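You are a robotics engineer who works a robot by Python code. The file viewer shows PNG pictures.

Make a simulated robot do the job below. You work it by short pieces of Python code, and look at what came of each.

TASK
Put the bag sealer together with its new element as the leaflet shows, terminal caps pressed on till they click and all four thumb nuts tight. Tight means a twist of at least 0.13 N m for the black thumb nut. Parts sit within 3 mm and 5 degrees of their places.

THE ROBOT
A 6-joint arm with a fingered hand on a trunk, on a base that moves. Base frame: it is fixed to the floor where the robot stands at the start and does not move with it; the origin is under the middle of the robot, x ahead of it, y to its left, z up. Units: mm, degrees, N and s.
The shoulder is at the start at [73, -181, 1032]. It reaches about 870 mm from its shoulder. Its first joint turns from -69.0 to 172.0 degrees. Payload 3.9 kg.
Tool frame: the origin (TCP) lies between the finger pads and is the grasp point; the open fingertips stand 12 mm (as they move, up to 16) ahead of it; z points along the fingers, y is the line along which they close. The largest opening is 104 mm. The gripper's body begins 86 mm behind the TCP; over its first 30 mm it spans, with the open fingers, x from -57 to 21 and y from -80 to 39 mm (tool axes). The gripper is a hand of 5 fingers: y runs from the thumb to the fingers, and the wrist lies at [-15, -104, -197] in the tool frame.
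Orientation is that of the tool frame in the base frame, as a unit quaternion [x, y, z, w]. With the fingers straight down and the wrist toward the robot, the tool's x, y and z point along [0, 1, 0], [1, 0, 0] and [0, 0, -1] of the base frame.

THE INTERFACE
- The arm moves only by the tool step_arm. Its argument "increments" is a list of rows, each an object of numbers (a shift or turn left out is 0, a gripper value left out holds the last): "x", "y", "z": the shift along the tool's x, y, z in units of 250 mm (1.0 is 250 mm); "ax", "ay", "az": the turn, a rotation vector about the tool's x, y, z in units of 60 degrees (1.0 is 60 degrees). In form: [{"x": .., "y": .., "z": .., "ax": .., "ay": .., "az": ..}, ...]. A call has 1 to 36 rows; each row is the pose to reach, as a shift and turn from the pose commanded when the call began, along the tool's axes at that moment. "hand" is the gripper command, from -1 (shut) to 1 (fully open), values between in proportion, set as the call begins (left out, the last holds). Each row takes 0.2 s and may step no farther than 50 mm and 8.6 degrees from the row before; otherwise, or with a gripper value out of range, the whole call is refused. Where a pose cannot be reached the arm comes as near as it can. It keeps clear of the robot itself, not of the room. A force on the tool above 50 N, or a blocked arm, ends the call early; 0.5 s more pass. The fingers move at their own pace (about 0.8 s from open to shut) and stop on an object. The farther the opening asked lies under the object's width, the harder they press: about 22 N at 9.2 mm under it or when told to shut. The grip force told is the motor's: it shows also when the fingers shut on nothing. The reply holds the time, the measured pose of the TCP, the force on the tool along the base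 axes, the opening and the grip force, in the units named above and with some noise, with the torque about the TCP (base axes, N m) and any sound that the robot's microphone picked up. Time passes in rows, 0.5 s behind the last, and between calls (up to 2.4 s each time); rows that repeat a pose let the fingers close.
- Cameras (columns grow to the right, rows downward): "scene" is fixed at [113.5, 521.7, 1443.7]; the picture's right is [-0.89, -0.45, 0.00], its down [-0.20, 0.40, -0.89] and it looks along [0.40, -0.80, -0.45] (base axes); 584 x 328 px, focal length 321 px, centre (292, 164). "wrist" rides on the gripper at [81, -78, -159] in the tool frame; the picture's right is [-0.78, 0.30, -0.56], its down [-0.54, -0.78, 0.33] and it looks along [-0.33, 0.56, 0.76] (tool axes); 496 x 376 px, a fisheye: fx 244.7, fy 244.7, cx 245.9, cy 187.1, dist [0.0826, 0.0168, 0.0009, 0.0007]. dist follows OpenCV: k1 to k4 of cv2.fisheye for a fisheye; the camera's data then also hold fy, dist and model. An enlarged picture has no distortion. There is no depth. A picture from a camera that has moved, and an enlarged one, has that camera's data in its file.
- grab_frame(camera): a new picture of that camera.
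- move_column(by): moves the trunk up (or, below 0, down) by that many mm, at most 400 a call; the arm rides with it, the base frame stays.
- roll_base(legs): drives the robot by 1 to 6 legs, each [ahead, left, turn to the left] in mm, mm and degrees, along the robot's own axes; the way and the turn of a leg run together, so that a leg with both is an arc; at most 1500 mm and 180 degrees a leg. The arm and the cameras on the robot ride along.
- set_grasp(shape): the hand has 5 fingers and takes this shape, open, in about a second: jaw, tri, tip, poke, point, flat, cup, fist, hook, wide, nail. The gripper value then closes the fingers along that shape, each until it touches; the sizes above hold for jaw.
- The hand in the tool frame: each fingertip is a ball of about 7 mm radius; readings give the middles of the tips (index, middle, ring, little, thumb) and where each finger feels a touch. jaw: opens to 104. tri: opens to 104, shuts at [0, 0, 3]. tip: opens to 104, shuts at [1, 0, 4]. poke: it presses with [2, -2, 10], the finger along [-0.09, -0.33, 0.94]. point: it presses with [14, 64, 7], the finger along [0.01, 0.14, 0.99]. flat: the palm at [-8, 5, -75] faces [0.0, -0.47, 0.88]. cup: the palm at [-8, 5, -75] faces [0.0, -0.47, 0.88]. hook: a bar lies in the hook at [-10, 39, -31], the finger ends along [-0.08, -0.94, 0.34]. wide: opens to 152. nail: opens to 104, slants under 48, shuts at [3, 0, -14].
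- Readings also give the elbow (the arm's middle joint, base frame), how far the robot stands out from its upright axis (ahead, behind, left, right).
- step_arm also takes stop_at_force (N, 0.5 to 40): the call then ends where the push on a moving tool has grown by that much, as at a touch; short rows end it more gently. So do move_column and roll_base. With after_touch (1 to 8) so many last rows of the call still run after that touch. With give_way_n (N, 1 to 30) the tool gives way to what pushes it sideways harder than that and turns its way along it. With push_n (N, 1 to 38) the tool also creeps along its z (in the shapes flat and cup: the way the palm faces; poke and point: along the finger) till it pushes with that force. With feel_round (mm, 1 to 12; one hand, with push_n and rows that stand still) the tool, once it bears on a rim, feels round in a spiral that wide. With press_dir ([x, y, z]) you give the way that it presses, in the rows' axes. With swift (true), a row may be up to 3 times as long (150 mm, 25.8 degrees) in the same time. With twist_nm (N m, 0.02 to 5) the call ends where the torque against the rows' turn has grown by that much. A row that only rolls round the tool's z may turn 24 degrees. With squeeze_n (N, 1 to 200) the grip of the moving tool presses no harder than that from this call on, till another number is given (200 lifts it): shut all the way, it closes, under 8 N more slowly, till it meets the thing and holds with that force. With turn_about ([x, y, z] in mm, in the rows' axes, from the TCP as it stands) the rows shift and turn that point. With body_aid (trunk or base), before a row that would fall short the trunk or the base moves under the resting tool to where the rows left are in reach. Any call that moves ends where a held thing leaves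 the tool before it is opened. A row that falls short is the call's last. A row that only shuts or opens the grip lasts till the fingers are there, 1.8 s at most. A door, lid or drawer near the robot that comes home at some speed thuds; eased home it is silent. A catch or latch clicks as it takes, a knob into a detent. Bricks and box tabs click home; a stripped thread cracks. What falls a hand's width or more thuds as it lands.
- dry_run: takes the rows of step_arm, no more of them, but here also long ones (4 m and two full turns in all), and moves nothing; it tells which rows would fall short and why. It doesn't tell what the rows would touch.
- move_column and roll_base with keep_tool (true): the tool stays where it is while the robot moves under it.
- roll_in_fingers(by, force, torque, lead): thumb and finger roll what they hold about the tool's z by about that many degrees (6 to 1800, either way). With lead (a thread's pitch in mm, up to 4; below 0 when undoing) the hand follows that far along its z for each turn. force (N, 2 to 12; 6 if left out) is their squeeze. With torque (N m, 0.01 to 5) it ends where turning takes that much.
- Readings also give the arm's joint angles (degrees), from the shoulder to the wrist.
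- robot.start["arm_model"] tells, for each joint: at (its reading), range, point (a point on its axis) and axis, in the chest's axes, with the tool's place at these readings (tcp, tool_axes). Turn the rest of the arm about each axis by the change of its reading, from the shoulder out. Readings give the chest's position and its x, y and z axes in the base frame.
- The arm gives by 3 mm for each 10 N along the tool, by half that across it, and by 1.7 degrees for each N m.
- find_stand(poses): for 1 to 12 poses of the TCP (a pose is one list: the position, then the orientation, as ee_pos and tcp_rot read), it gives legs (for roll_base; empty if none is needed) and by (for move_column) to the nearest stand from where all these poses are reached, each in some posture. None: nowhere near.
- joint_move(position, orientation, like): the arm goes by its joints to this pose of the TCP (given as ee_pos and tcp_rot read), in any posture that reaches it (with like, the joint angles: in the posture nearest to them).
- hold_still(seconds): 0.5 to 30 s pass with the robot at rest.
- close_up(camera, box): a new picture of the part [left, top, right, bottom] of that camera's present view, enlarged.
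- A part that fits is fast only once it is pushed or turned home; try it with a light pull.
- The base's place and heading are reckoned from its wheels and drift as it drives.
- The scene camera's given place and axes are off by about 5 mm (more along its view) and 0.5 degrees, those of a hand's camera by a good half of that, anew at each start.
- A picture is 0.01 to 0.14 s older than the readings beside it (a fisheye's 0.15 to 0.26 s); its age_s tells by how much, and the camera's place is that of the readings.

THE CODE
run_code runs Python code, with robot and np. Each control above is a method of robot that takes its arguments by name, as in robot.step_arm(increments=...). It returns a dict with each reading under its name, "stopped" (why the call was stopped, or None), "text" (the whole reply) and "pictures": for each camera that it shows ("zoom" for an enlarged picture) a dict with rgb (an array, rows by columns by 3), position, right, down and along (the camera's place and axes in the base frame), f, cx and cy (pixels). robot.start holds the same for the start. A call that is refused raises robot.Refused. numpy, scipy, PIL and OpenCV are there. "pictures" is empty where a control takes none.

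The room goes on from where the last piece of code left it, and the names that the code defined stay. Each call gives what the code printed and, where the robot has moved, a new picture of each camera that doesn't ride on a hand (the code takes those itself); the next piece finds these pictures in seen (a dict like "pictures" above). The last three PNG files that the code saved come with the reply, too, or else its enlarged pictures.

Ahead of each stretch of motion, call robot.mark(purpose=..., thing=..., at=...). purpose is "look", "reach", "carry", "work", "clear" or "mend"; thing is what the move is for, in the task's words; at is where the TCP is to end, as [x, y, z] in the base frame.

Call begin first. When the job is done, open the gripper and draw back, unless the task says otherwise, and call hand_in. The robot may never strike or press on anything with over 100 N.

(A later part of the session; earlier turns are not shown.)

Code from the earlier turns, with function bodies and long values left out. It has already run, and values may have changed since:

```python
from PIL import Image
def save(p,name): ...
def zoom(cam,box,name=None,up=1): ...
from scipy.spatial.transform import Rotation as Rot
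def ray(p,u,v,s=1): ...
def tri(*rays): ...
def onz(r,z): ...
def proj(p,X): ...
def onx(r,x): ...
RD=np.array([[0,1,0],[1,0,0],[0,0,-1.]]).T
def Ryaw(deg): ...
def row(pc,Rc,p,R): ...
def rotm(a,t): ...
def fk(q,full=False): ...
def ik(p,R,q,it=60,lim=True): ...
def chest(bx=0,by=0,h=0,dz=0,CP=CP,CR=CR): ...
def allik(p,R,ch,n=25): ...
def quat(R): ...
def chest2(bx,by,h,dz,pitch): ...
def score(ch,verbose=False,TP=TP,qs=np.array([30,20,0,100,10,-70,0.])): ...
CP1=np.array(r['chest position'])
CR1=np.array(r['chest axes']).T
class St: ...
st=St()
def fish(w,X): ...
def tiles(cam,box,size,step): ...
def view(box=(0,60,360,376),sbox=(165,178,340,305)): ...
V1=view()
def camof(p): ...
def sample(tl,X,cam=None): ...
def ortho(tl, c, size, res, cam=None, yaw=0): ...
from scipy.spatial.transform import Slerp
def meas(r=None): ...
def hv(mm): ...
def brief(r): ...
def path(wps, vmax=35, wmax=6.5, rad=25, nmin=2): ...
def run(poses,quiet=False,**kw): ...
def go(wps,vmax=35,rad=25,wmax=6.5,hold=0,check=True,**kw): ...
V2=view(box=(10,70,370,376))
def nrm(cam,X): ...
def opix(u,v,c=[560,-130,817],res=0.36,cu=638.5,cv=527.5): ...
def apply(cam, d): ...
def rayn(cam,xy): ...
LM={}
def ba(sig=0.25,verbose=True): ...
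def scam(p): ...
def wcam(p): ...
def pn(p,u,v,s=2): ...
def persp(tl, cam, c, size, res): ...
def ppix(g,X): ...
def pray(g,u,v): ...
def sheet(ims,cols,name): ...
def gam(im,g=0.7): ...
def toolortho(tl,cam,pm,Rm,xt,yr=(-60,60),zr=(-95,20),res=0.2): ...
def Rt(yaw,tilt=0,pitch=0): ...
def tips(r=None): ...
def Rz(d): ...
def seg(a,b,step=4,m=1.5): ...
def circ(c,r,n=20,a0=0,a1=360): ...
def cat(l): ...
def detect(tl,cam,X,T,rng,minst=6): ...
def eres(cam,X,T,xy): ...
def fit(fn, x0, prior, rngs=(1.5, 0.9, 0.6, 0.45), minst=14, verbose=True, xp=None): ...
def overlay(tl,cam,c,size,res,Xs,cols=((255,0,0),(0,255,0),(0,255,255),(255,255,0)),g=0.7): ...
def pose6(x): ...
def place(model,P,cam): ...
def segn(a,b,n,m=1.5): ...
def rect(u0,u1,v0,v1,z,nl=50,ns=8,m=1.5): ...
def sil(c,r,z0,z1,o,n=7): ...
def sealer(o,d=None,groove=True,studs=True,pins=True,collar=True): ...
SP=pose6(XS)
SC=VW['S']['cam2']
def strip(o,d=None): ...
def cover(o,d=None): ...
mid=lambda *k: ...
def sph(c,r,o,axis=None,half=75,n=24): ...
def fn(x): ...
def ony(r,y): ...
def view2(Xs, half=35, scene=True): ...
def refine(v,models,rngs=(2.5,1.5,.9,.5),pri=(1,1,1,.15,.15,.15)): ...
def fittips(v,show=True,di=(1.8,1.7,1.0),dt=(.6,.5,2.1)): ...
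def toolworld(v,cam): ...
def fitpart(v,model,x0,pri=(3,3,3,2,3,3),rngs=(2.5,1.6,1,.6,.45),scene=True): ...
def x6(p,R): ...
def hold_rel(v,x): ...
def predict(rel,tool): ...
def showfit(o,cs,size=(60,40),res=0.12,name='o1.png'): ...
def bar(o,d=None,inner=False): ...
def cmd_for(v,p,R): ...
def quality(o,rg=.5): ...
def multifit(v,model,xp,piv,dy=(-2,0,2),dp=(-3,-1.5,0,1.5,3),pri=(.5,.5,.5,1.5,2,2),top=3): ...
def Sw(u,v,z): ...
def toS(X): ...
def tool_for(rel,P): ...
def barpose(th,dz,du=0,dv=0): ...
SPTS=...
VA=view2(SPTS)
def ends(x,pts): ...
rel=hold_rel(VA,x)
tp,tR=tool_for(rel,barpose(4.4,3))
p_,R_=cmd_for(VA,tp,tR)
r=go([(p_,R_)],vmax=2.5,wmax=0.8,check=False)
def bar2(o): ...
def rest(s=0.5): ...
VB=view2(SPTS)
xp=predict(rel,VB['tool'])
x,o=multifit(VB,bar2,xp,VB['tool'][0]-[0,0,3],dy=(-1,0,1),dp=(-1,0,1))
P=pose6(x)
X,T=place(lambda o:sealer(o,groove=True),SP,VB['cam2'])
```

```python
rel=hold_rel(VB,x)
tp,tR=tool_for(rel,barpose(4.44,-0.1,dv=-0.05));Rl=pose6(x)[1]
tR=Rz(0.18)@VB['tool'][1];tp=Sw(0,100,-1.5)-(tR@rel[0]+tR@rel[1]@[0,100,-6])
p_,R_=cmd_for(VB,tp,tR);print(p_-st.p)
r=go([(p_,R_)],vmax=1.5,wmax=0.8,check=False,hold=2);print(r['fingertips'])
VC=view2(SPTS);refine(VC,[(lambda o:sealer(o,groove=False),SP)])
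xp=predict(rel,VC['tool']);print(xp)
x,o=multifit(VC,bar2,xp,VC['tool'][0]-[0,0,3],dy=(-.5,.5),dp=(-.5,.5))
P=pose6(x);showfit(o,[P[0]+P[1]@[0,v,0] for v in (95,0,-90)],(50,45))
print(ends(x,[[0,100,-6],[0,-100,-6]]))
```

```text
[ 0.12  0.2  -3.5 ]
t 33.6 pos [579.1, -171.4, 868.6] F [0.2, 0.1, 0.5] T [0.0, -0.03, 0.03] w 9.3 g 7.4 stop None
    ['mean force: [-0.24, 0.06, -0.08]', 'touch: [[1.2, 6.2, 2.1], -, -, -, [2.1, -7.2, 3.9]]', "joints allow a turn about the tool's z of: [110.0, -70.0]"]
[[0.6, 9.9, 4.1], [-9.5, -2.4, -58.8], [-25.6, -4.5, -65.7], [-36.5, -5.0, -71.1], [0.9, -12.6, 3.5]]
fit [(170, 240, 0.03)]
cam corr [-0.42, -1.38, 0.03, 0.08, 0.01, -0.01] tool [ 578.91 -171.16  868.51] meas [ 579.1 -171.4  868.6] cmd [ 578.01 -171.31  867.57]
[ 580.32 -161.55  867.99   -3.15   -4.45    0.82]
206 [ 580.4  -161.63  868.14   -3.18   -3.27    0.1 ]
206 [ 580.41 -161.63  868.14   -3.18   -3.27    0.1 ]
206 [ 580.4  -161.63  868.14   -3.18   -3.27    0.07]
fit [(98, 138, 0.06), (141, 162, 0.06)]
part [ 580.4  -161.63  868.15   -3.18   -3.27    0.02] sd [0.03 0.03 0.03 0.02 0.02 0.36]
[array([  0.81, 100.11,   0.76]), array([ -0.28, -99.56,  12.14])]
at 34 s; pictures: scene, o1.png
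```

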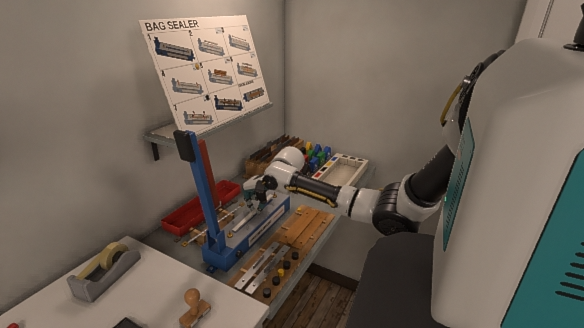

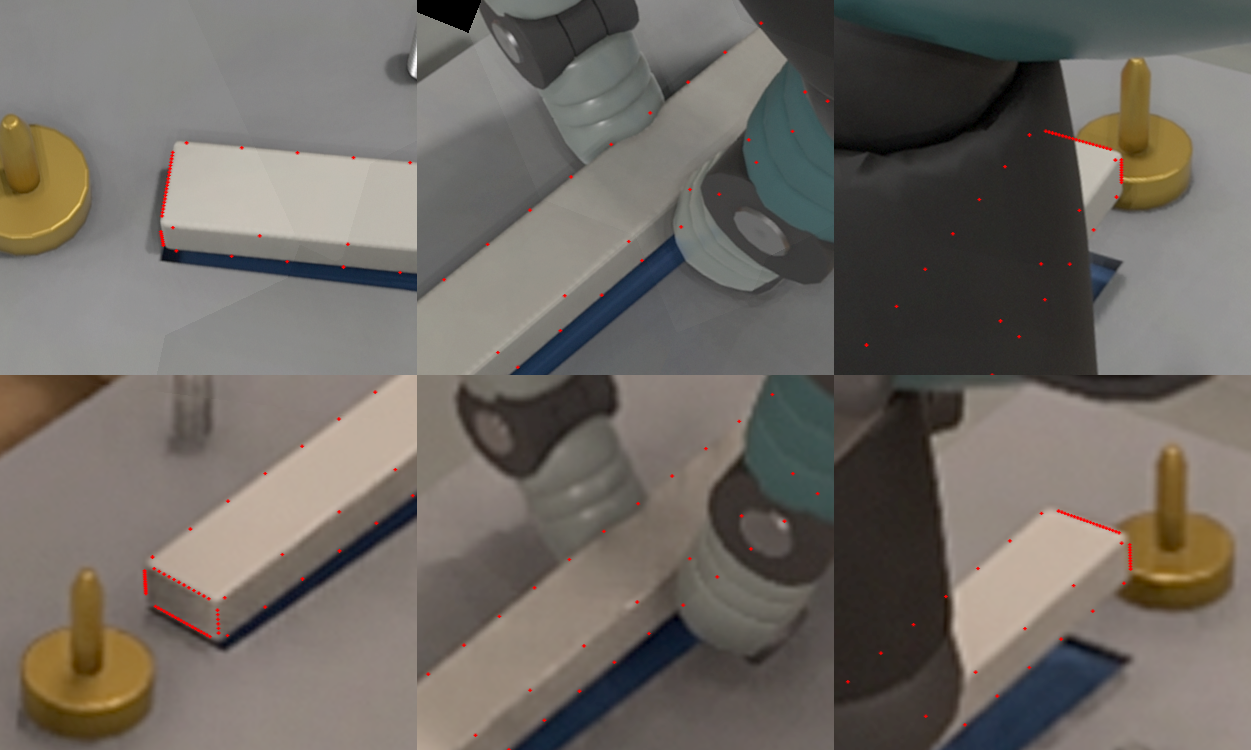

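```python
rel=hold_rel(VC,x)
piv=VC['tool'][0]+VC['tool'][1]@[1,0,3.5]
def about(p,R,piv,dR,d): return piv+dR@(p-piv)+d,dR@R
ax_=SP[1][:,0]
a1=about(*VC['tool'],piv,Rz(0.35),SP[1]@[-0.55,-0.1,0])
a2=about(*VC['tool'],piv,Rot.from_rotvec(-np.radians(1.4)*ax_).as_matrix()@Rz(0.35),SP[1]@[-0.55,-0.1,-0.2])
c1,c2=cmd_for(VC,*a1),cmd_for(VC,*a2)
r=run([c1,c1,((c1[0]+c2[0])/2,Slerp([0,1],Rot.from_matrix([c1[1],c2[1]]))(.5).as_matrix()),c2,c2,c2]);print(r['fingertips'])
def barcheck():
    global x,o,VD,rel
    VD=view2(SPTS);refine(VD,[(lambda o:sealer(o,groove=False),SP)])
    xp=predict(rel,VD['tool']);print(xp)
    x,o=multifit(VD,bar2,xp,VD['tool'][0]-[0,0,3],dy=(-.5,.5),dp=(-.7,.7),top=2)
    P=pose6(x);showfit(o,[P[0]+P[1]@[0,v,0] for v in (95,0,-90)],(50,45))
    print(ends(x,[[0,100,-6],[0,-100,-6]]));rel=hold_rel(VD,x)
barcheck()
```

```text
t 34.9 pos [579.5, -171.4, 868.6] F [0.3, 0.0, 1.0] T [-0.04, 0.02, 0.0] w 9.3 g 7.3 stop None
    ['mean force: [0.12, -0.24, 0.71]', 'touch: [[1.5, 6.4, 3.1], -, -, -, [2.7, -8.0, 5.5]]', "joints allow a turn about the tool's z of: [110.0, -80.0]"]
[[0.6, 9.9, 4.1], [-9.5, -2.4, -58.8], [-25.6, -4.5, -65.7], [-36.5, -5.0, -71.1], [0.9, -12.6, 3.5]]
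fit [(176, 240, 0.02)]
cam corr [0.66, -1.19, -0.41, -0.04, 0.14, 0.05] tool [ 579.59 -171.18  868.62] meas [ 579.5 -171.4  868.6] cmd [ 577.47 -171.3   867.39]
[ 580.99 -161.65  868.05   -2.71   -4.5     0.01]
215 [ 581.06 -161.75  868.05   -2.79   -3.26    0.14]
215 [ 581.06 -161.75  868.04   -2.79   -3.26    0.16]
fit [(99, 138, 0.05), (146, 162, 0.07)]
part [ 581.06 -161.75  868.05   -2.79   -3.26    0.21] sd [0.03 0.03 0.03 0.02 0.02 0.34]
[array([  0.77, 100.03,   0.68]), array([  1.06, -99.65,  12.02])]
at 35 s; pictures: scene, o1.png
```

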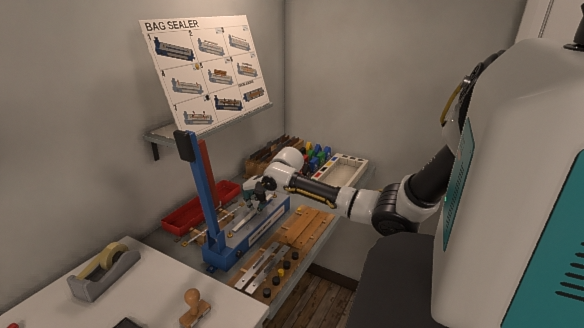

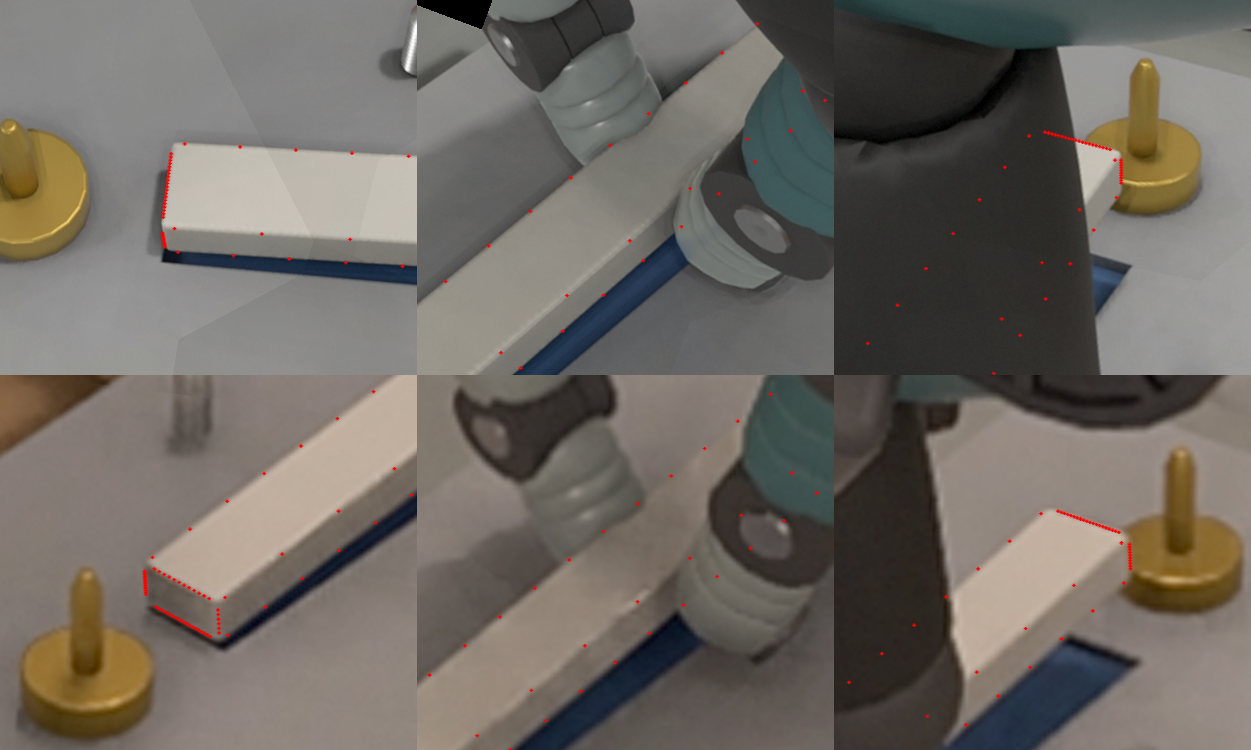

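```python
tp=st.p+SP[1]@[-1.3,0,0.2]
r=run([(tp,st.R)]*4);print(r['fingertips'])
barcheck()
```

```text
t 35.8 pos [575.9, -171.0, 867.7] F [-0.2, 0.4, 0.1] T [-0.03, 0.03, 0.01] w 7.7 g 7.1 stop None
    ['mean force: [-0.25, -0.19, 0.13]', 'touch: [[0.4, 6.1, 3.8], -, -, -, [0.6, -6.4, 4.2]]', "joints allow a turn about the tool's z of: [110.0, -80.0]"]
[[0.9, 10.7, 3.5], [-9.5, -2.4, -58.8], [-25.6, -4.5, -65.7], [-36.5, -5.0, -71.1], [1.3, -10.7, 2.2]]
fit [(173, 240, 0.03)]
cam corr [0.14, -1.3, -1.16, 0.06, 0.04, 0.12] tool [ 577.54 -171.17  868.58] meas [ 575.9 -171.   867.7] cmd [ 576.17 -171.24  867.58]
[ 579.01 -161.74  868.02   -2.77   -3.18    0.24]
201 [ 579.67 -161.58  867.67   -3.4    -3.99    2.03]
201 [ 579.67 -161.58  867.67   -3.4    -3.99    2.03]
fit [(101, 138, 0.04), (139, 162, 0.06)]
part [ 579.68 -161.58  867.67   -3.41   -3.99    2.2 ] sd [0.03 0.03 0.03 0.02 0.02 0.32]
[array([ 0.11, 99.98, -0.94]), array([ -1.49, -99.54,  12.92])]
at 36 s; pictures: scene, o1.png
```

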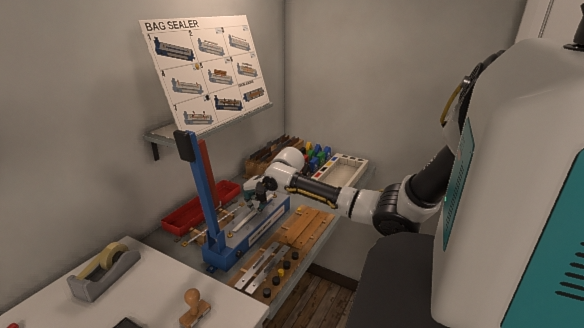

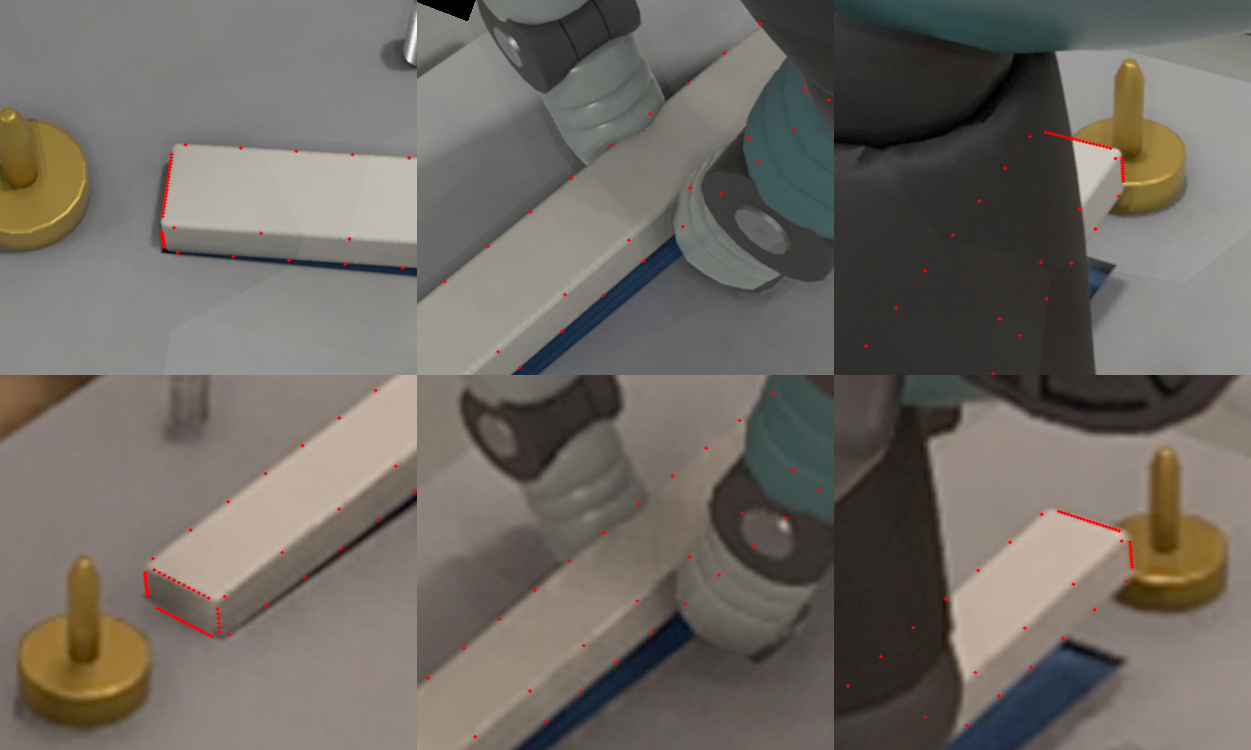

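```python
robot.mark(purpose='clear',thing='insulating bar',at=[578,-171,885])
r=run([(st.p+SP[1]@[0.5,0,0],st.R)]*4,hand=hv(16));print(r['fingertips'])
VD=view2(SPTS);refine(VD,[(lambda o:sealer(o,groove=False),SP)])
x,o=fitpart(VD,bar2,[*Sw(0,0,4.5),-2.85,0,-.27],pri=(1,1,1,.5,.5,3),rngs=(1.5,1,.6,.45))
P=pose6(x);showfit(o,[P[0]+P[1]@[0,v,0] for v in (95,0,-90)],(50,45))
print(ends(x,[[0,100,-6],[0,-100,-6]]))
```

```text
t 37.8 pos [577.2, -172.5, 868.2] F [0.2, 0.5, 1.7] T [0.05, 0.01, -0.02] w 14.0 g 0.0 stop None
    ['mean force: [0.05, -0.32, 1.91]', 'touch: [-, -, -, -, [5.6, -18.2, 12.4]]', "joints allow a turn about the tool's z of: [110.0, -80.0]"]
[[1.0, 14.8, 4.8], [-9.5, -2.4, -58.8], [-25.6, -4.5, -65.7], [-36.5, -5.0, -71.1], [1.6, -14.8, 3.4]]
fit [(172, 240, 0.03)]
cam corr [1.36, -0.25, 0.04, 0.05, 0.12, 0.08] tool [ 578.19 -171.31  868.82] meas [ 577.2 -172.5  868.2] cmd [ 576.67 -171.26  867.59]
fit [(91, 138, 0.06), (121, 162, 0.09)]
part [ 579.43 -162.28  860.49   -2.74    0.18   -0.85] sd [0.04 0.03 0.04 0.02 0.02 0.35]
[array([-0.81, 99.94, -0.87]), array([  -0.41, -100.05,   -1.55])]
at 38 s; pictures: scene, o1.png
```

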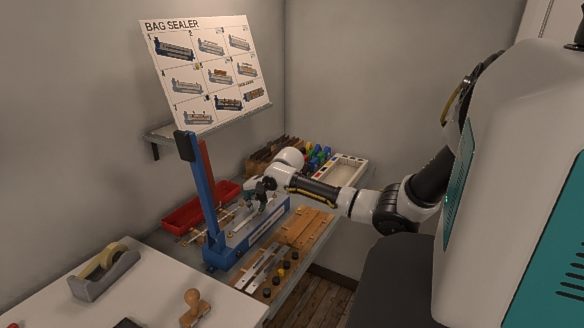

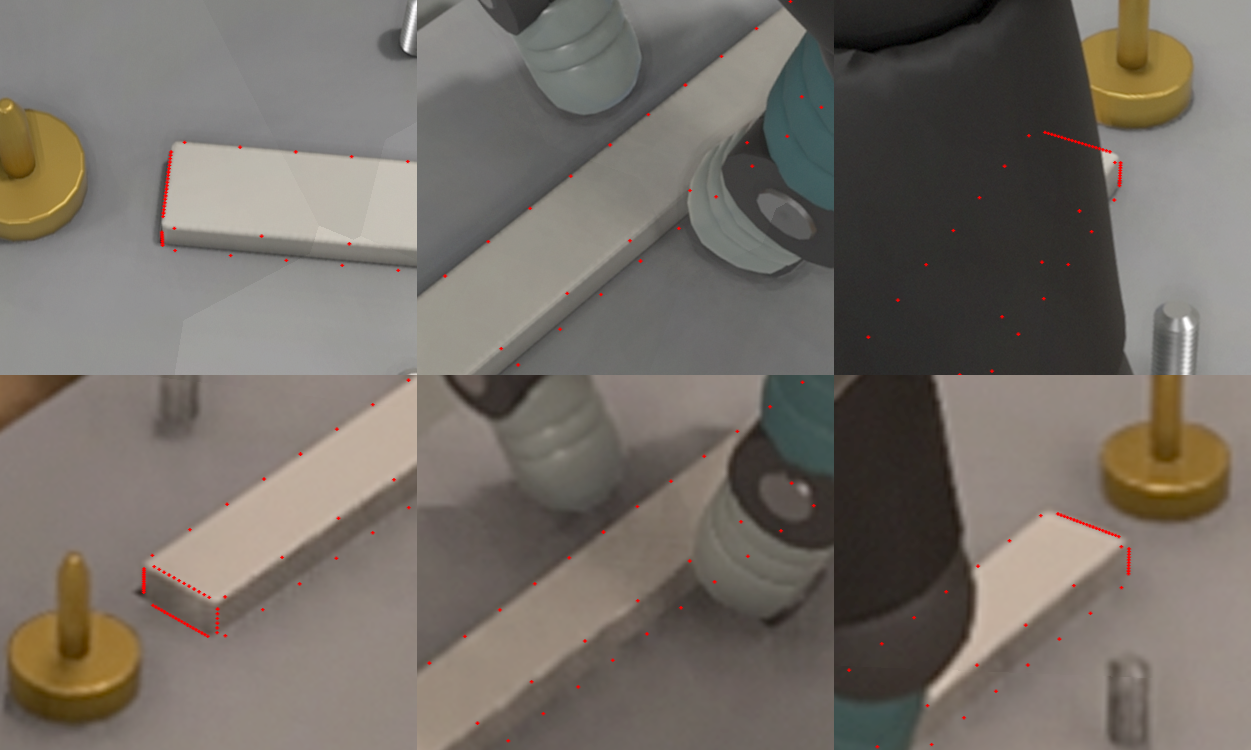

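```python
ec=(LM['eL']+LM['eR'])/2;eyaw=np.degrees(np.arctan2(-(LM['eL']-LM['eR'])[0],(LM['eL']-LM['eR'])[1]));print(ec,eyaw)
def Ew(u,v,z): return ec+Rz(eyaw)@[u,v,z]
VE=view2([Ew(0,v,-3) for v in (118,85,55,25,0,-55,-118)]+[Ew(30,55,-3)]);VE['cam2']=VD['cam2']
sheet([gam(persp(VE['wt'],VE['cam2'],Ew(10,50,-5),(80,60),0.13)[0]),gam(persp(VE['st'],SC,Ew(10,55,-5),(80,60),0.13)[0]),gam(persp(V1['wt'],V1['cam2'],Ew(10,-55,-5),(80,60),0.13)[0]),gam(persp(V1['st'],SC,Ew(10,-85,-5),(80,60),0.13)[0])],2,'o1.png')
```

```text
[671.98 -88.8  845.02] -7.202228362013369
at 38 s; pictures: o1.png
```

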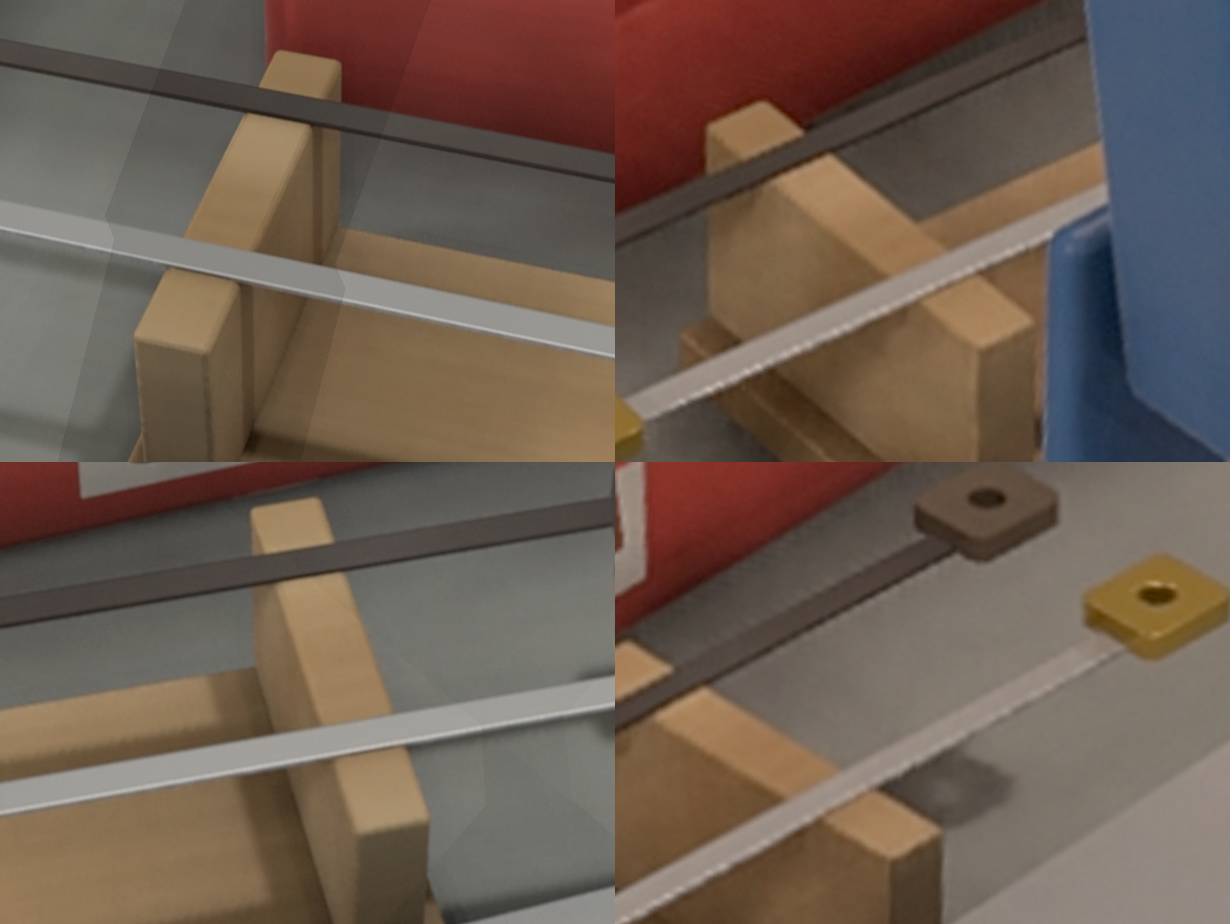

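```python
ED=dict(w=2.5,t=1.0,ew=7,el=8,eh=3,r=2.5)
def elem(o,d=None):
    d=d or ED;w,t,ew,el,eh=d['w'],d['t'],d['ew'],d['el'],d['eh']  # origin: middle of the underside
    L=[segn([w,-108,t],[w,108,t],40),segn([-w,-108,0],[-w,108,0],40)]
    for v in (-118,118):
        L+=[circ([0,v,eh],d['r'],14),segn([ew,v-el,eh],[ew,v+el,eh],10,2.5),segn([-ew,v-el,0],[-ew,v+el,0],10,2.5)]
        L+=[segn([-ew,v-el,eh if o[1]>v-el else 0],[ew,v-el,eh if o[1]>v-el else 0],10,2.5)] if (v<0 or o[1]>v-el) else [segn([-ew,v-el,eh],[ew,v-el,eh],10,2.5)]
        L+=[segn([-ew,v+el,eh if (o[1]<v+el or v<0) else 0],[ew,v+el,eh if (o[1]<v+el or v<0) else 0],10,2.5)]
    return cat(L)
vs=[(V1['wt'],V1['cam2']),(V1['st'],SC),(VE['wt'],VE['cam2']),(V2['wt'],V2['cam2']),(VE['st'],SC)]
fn=lambda x:[(tl,cam,*place(lambda o:elem(o,dict(zip(ED,x[6:]))),pose6(x),cam)) for tl,cam in vs]
x=fit(fn,[*(ec-[0,0,3]),eyaw,0,-.25,*ED.values()],[1,1,1,.3,.2,.1]+[.7]*6,rngs=(1.5,1,.7,.45));print(x);XE=x[:6].copy();ED=dict(zip(ED,x[6:]))
P=pose6(x);showfit(fn(x)[:3],[P[0]+P[1]@[0,v,0] for v in (115,0,-115)],(36,28),0.09)
```

```text
fit [(144, 188, 0.04), (174, 188, 0.05), (152, 188, 0.04), (74, 188, 0.02), (173, 188, 0.05)]
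[671.74 -88.58 841.49  -7.3   -0.05  -0.25   2.29   0.59   7.11   8.04   3.62   2.44]
at 38 s; pictures: o1.png
```

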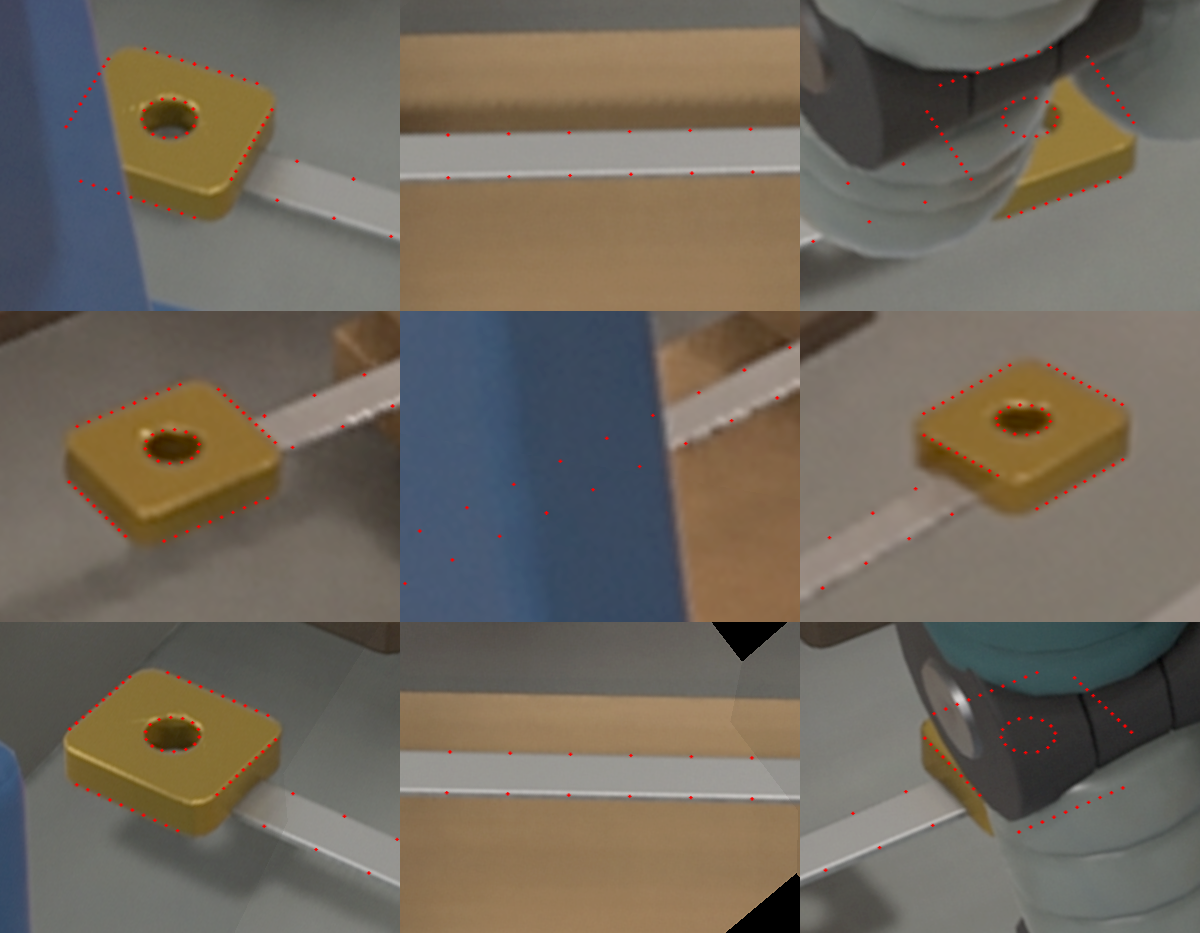

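```python
Re=Rt(-8.5,0,20);print(Re@[85,-85,-169]+[672,-88.6,844], Re[:,2])
if (Re@[85,-85,-169])[1]>60: Re=Rt(-8.5,0,-20);print(Re@[85,-85,-169]+[672,-88.6,844])
off=np.array([1.1,0.3,0.7])
pe=np.array([671.74,-88.58,841.6])-Re@[1.5,0.5,3.0];print(pe)
for t_ in (pe,pe+[0,0,50],[580,-162,870]):print(ik(CR1.T@(np.array(t_)-CP1),CR1.T@Re,[30,10,0,60,10,-60,0.]))
robot.mark(purpose='reach',thing='new element',at=pe.round().tolist())
Rmid=Slerp([0,1],Rot.from_matrix([st.R,Re]))(.15).as_matrix()
r=go([([st.p[0]+2,st.p[1],898],Rmid),(pe-off+[-5,-5,52],Re),(pe-off+[0,0,12],Re)],vmax=24,rad=18,hold=2);print(r['fingertips'],r['joint angles'])
PE=pose6(XE)
def Ew(u,v,z): return PE[0]+PE[1]@np.array([u,v,z],float)
EPTS=[Ew(0,v,0) for v in (118,70,30,0,-40,-118)]+[Sw(0,118,5),Sw(26,70,5),Sw(-26,70,5),Sw(30,150,0),Sw(30,20,0),Sw(-30,20,0)]
sealer_b=lambda o:sealer(o,groove=False)
VF=view2(EPTS);refine(VF,[(sealer_b,SP),(elem,PE)])
Image.fromarray(VF['w']['rgb']).resize((992,752),Image.LANCZOS).save('w.png')
```

```text
[ 591.2   -54.21 1031.88] [ 0.05  0.34 -0.94]
[670.89 -90.91 843.91]
(array([ 40.78,  16.12,   0.  ,  40.4 ,  34.94, -46.19,  -4.11]), np.float64(0.0010904211238442585), np.float64(41.46537201770101))
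(array([ 37.02,  17.44,   0.  ,  55.29,  31.66, -55.68,   3.78]), np.float64(0.0036240945894183453), np.float64(65.68052117859685))
(array([ 18.  ,  30.1 ,   0.  ,  73.61,  45.09, -55.35,   5.8 ]), np.float64(0.00045605179079311465), np.float64(72.67669679358464))
t 40.2 pos [672.3, -90.6, 852.7] F [0.1, -0.5, 0.1] T [0.01, 0.0, 0.03] w 17.6 g 0.0 stop None
    ['mean force: [0.03, -0.2, -0.44]', "joints allow a turn about the tool's z of: [60.0, -20.0]"]
[[-0.6, 14.8, 4.1], [-8.3, -4.8, -47.1], [-25.0, -7.1, -56.1], [-35.8, -7.8, -61.4], [1.1, -16.0, 2.8]] [38.5, 16.2, 0.0, 46.5, 32.7, -49.1, -0.6]
fit [(139, 428, 0.05)]
cam corr [0.98, -1.08, -0.69, 0.03, -0.02, 0.0] tool [672.93 -90.74 853.24] meas [672.3 -90.6 852.7] cmd [669.79 -91.21 855.21]
at 40 s; pictures: scene, w.png
```

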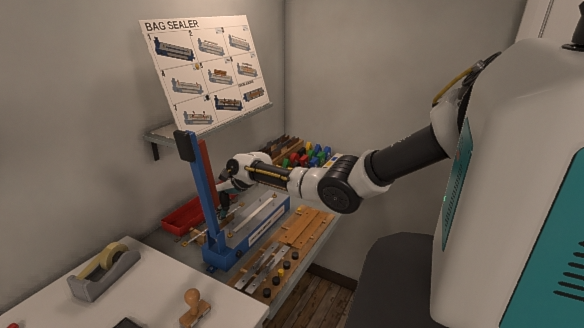

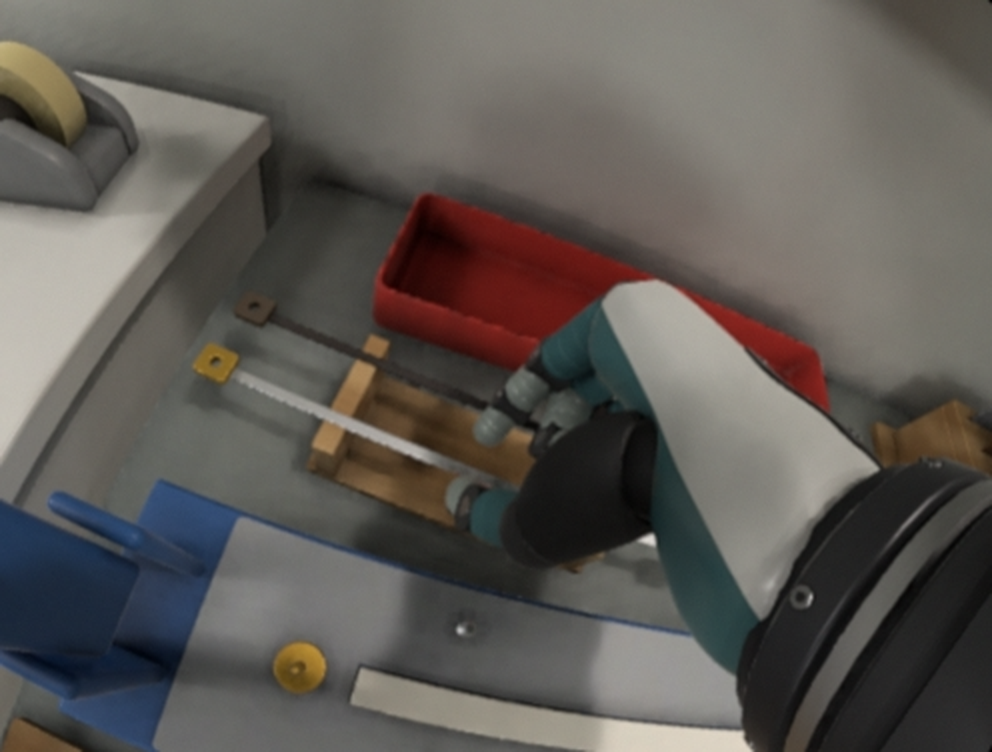

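```python
a,b=fittips(VF,di=(1.2,1.5,-1.1),dt=(.5,1.2,0))
def toE(X): return (np.array(X)-PE[0])@PE[1]
print(toE(a),toE(b));p,R=VF['tool'];print(R.T@(a-p),R.T@(b-p),x6(p,R@RD.T))
sheet([gam(persp(VF['wt'],VF['cam2'],Ew(0,0,8),(70,60),0.12)[0]),gam(persp(VF['st'],SC,Ew(0,0,8),(70,60),0.12)[0])],2,'o1.png')
```

```text
tip [689.18 -91.2  850.31] pred [689.28 -91.55 850.6 ]
tip [658.   -86.67 852.33] pred [658.64 -86.16 851.17]
[17.67 -0.39  8.75] [-13.82   0.15  10.9 ]
[ 0.82 16.15  3.38] [  1.43 -15.37   1.51] [672.93 -90.74 853.24  -8.38  19.85   0.08]
at 40 s; pictures: o2.png, o1.png
```

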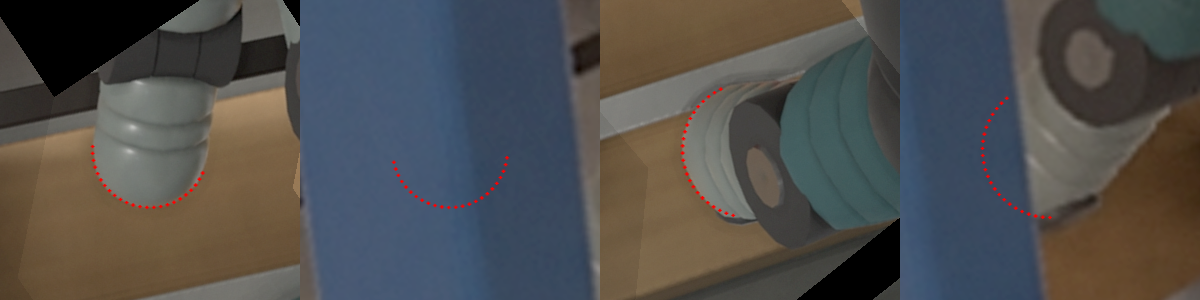

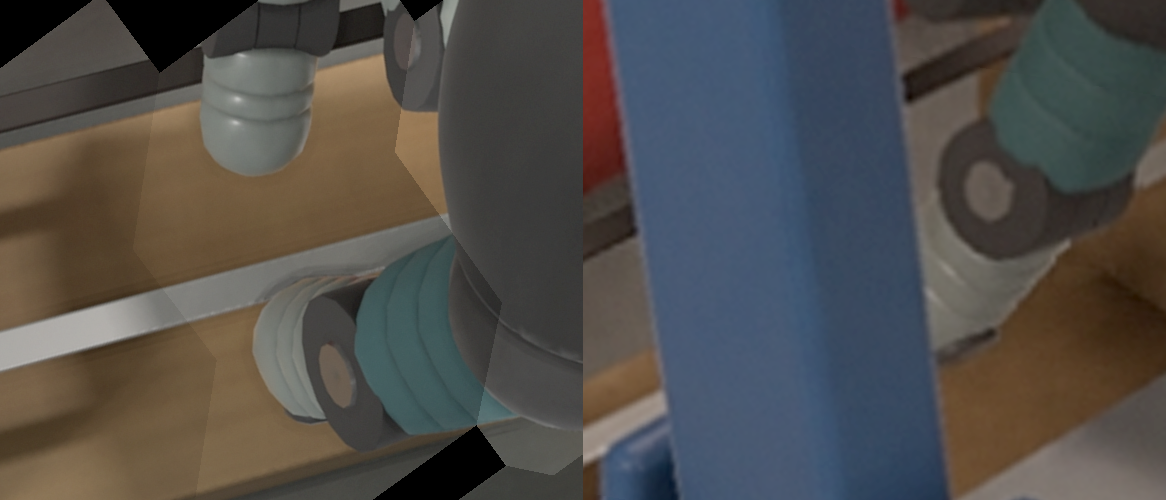

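```python
PIN=np.array([1.8,0.9,3.0])
R=VF['tool'][1];tp=np.array([671.74,-88.58,841.3])-R@PIN
p_,R_=cmd_for(VF,tp,R);print(p_-st.p)
r=go([(p_,R_)],vmax=4,hold=2,hand=hv(10),check=False);print(r['fingertips'])
VG=view2(EPTS,scene=False);refine(VG,[(sealer_b,SP),(elem,PE)])
p,R=VG['tool'];ft=np.array(r['fingertips'])
print('pinch',toE(p+R@PIN),'index',toE(p+R@(ft[0]+[1.2,1.5,-1.1])),'thumb',toE(p+R@(ft[4]+[.5,1.2,0])))
X,T=place(elem,PE,VG['cam2'])
Image.fromarray(overlay(VG['wt'],VG['cam2'],Ew(0,0,3),(60,50),0.08,[X,sph(p+R@(ft[0]+[1.2,1.5,-1.1]),6.9,VG['cam2'][0],R[:,2],180,40)[0],sph(p+R@(ft[4]+[.5,1.2,0]),8.1,VG['cam2'][0],R[:,2],180,40)[0]])).save('o1.png')
```

```text
[-2.47 -0.39 -9.73]
t 41.8 pos [667.9, -91.4, 844.1] F [0.9, 0.2, -0.6] T [0.0, -0.01, 0.01] w 7.0 g 0.0 stop None
    ['mean force: [0.35, 0.42, 0.24]', "joints allow a turn about the tool's z of: [60.0, -20.0]"]
[[0.6, 13.1, 3.5], [-9.4, -3.4, -47.1], [-25.4, -6.8, -55.7], [-37.5, -8.5, -62.4], [0.0, -14.2, 3.2]]
fit [(140, 428, 0.05)]
cam corr [-0.13, -0.22, -2.35, 0.56, 0.51, 0.08] tool [669.26 -91.75 846.82] meas [667.9 -91.4 844.1] cmd [667.31 -91.6  845.48]
pinch [-1.06 -0.78  3.12] index [12.63 -1.3   3.77] thumb [-14.97  -1.62   2.41]
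at 42 s; pictures: scene, o1.png
```

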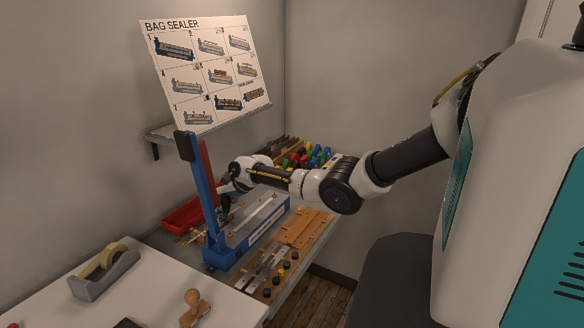

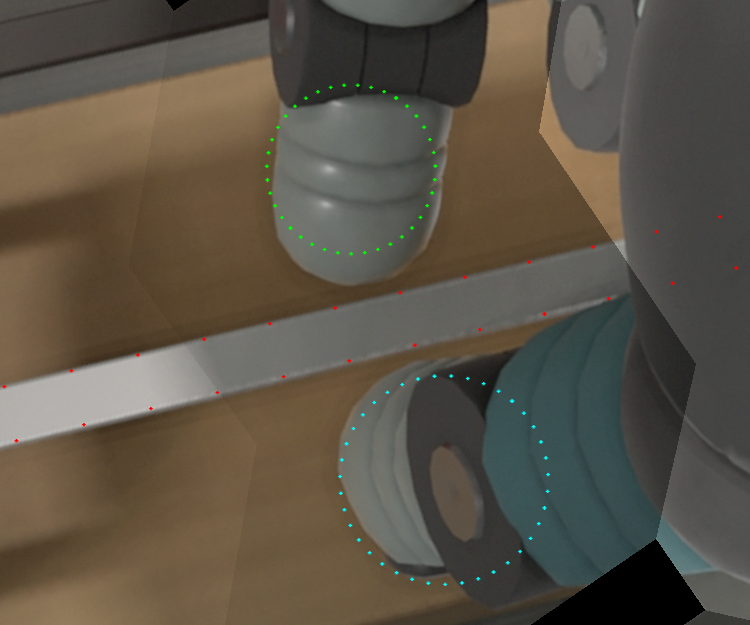

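```python
PBAR=pose6([579.55,-162.28,860.3,-2.78,0,-.27])
def bartop(o): return cat([segn([5.85,-100,0],[5.85,100,0],40),segn([-5.85,100,0],[5.85,100,0],10)])
def sealer_c(o):
    X,T=sealer(o,groove=False);l=[(X,T)]
    for v in(-118,118):
        a=np.degrees(np.arctan2(o[1]-v,o[0]));l+=[circ([0,v,4.8],7.95,14,a+110,a+250),circ([0,v,0],8,12,a-70,a+70)]
    for u in(-26,26):
        for v in(-70,70):l+=[circ([u,v,11],1.6,10)]
    return cat(l)
rest();print(st.r['fingertips'])
VG=view2(EPTS,scene=False);refine(VG,[(sealer_c,SP),(elem,PE),(bartop,PBAR)],pri=(1,1,1,.1,.1,.1))
p,R=VG['tool'];ft=np.array(st.r['fingertips'])
print('pinch',toE(p+R@PIN),'index',toE(p+R@(ft[0]+[1.2,1.5,-1.1])),'thumb',toE(p+R@(ft[4]+[.5,1.2,0])))
X,T=cat([place(m,P,VG['cam2']) for m,P in [(sealer_c,SP),(elem,PE),(bartop,PBAR)]])
Image.fromarray(overlay(VG['wt'],VG['cam2'],[630,-40,850],(190,170),0.16,[X,sph(p+R@(ft[0]+[1.2,1.5,-1.1]),6.9,VG['cam2'][0],R[:,2],180,40)[0],sph(p+R@(ft[4]+[.5,1.2,0]),8.1,VG['cam2'][0],R[:,2],180,40)[0]])).save('o1.png')
```

```text
t 42.3 pos [667.9, -91.4, 844.1] F [0.1, 0.0, 0.4] T [-0.04, -0.01, -0.01] w 9.7 g 0.0 stop None
    ['mean force: [0.06, 0.02, -0.28]']
[[1.3, 12.5, 4.1], [-9.4, -3.4, -47.1], [-25.4, -6.8, -55.7], [-37.5, -8.5, -62.4], [-0.2, -13.1, 3.3]]
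fit [(187, 570, 0.07)]
cam corr [0.03, -0.5, -2.43, 0.45, 0.5, 0.05] tool [669.24 -91.88 846.93] meas [667.9 -91.4 844.1] cmd [667.31 -91.6  845.48]
pinch [-1.07 -0.91  3.22] index [12.04 -0.55  3.51] thumb [-13.89  -1.93   2.38]
at 42 s; pictures: scene, o1.png
```

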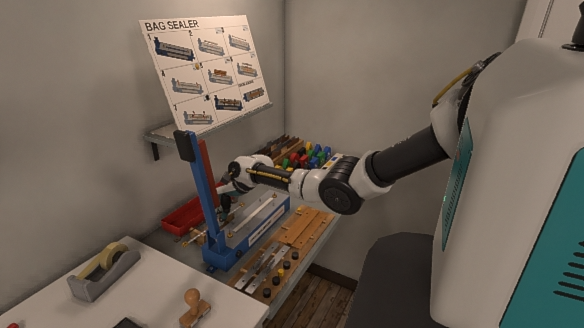

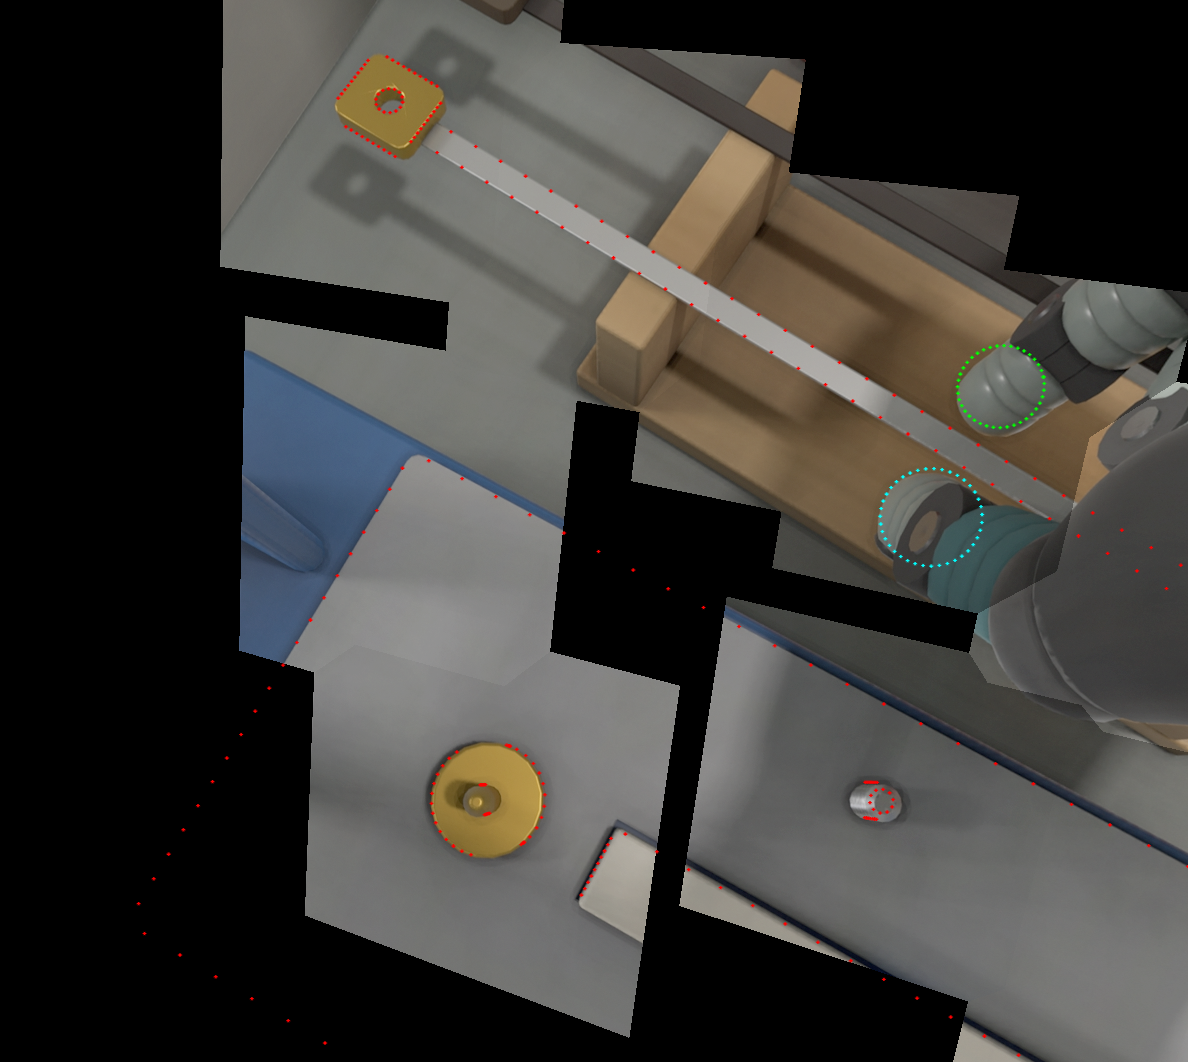

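```python
VG=view2(EPTS+[Sw(-30,150,0),Sw(-30,110,0),Sw(30,100,0),Sw(0,70,0),Sw(0,20,0),Sw(0,-20,0),Sw(-26,-70,0),Sw(26,-40,0)],scene=True);refine(VG,[(sealer_c,SP),(bartop,PBAR)],pri=(1,1,1,.1,.1,.1))
x,o=fitpart(VG,elem,XE,pri=(2,1,.1,1,.05,.1),rngs=(2,1.4,1,.6,.45));print(XE)
p,R=VG['tool'];PE2=pose6(x)
print('pinch',PE2[1].T@(p+R@PIN-PE2[0]))
P=pose6(x);showfit(o,[P[0]+P[1]@[0,v,0] for v in (115,0,-115)],(36,28),0.09)
```

```text
fit [(133, 382, 0.06)]
cam corr [0.87, -1.26, -1.04, 0.04, 0.03, 0.0] tool [669.21 -91.55 845.5 ] meas [667.9 -91.4 844.1] cmd [667.31 -91.6  845.48]
fit [(107, 188, 0.06), (158, 188, 0.05)]
part [670.88 -88.63 841.42  -7.3   -0.05  -0.24] sd [0.03 0.02 0.03 0.02 0.01 0.06]
[671.74 -88.58 841.49  -7.3   -0.05  -0.25]
pinch [-0.33 -0.42  1.87]
at 42 s; pictures: o1.png
```

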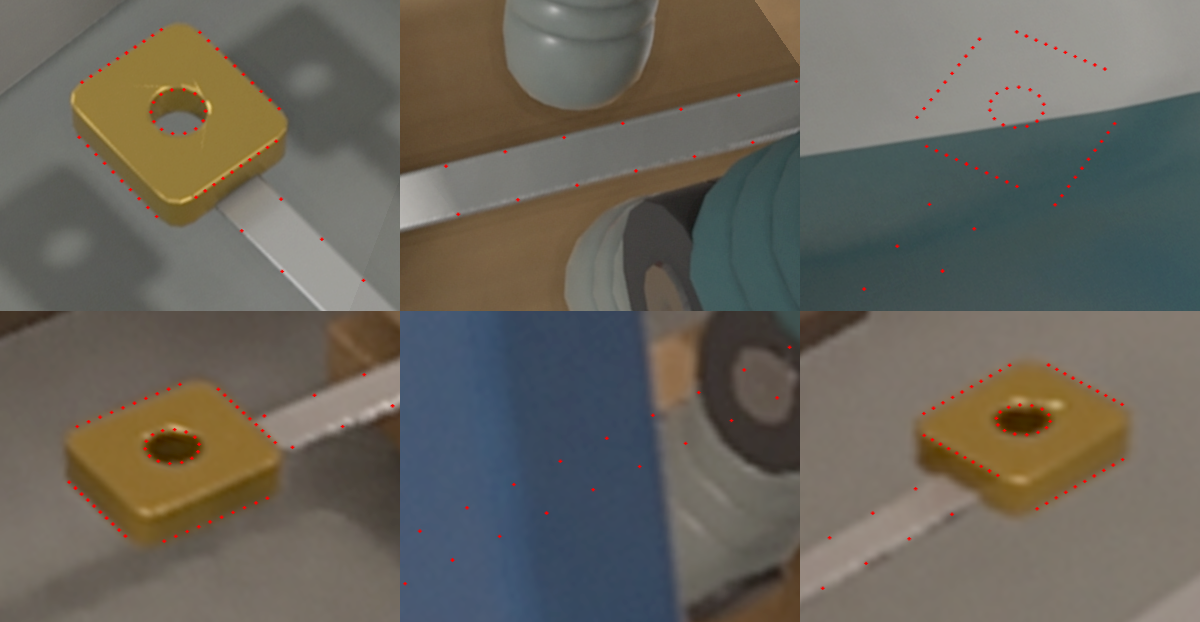

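```python
XE=x.copy();PE=pose6(XE)
tp=st.p+[0.3,0.3,-2.0]
r=run([(tp,st.R)]*4)
EP2=EPTS+[Sw(-30,150,0),Sw(-30,110,0),Sw(30,100,0),Sw(0,70,0),Sw(0,20,0),Sw(0,-20,0),Sw(-26,-70,0),Sw(26,-40,0)]
VG=view2(EP2,scene=False);refine(VG,[(sealer_c,SP),(bartop,PBAR)],pri=(1,1,1,.1,.1,.1))
p,R=VG['tool'];print('pinch',toE(p+R@PIN))
```

```text
t 43.1 pos [668.9, -91.1, 842.4] F [0.0, -0.4, 0.1] T [0.0, 0.0, 0.03] w 9.8 g 0.0 stop None
    ['mean force: [0.19, -0.06, 0.01]', "joints allow a turn about the tool's z of: [60.0, -10.0]"]
fit [(132, 382, 0.05)]
cam corr [0.78, -1.41, -0.04, 0.06, 0.08, -0.04] tool [669.78 -90.68 843.27] meas [668.9 -91.1 842.4] cmd [667.61 -91.3  843.48]
pinch [ 0.12  0.52 -0.36]
at 43 s; pictures: scene, 490_zoom.png, 491_zoom.png, 492_zoom.png
```

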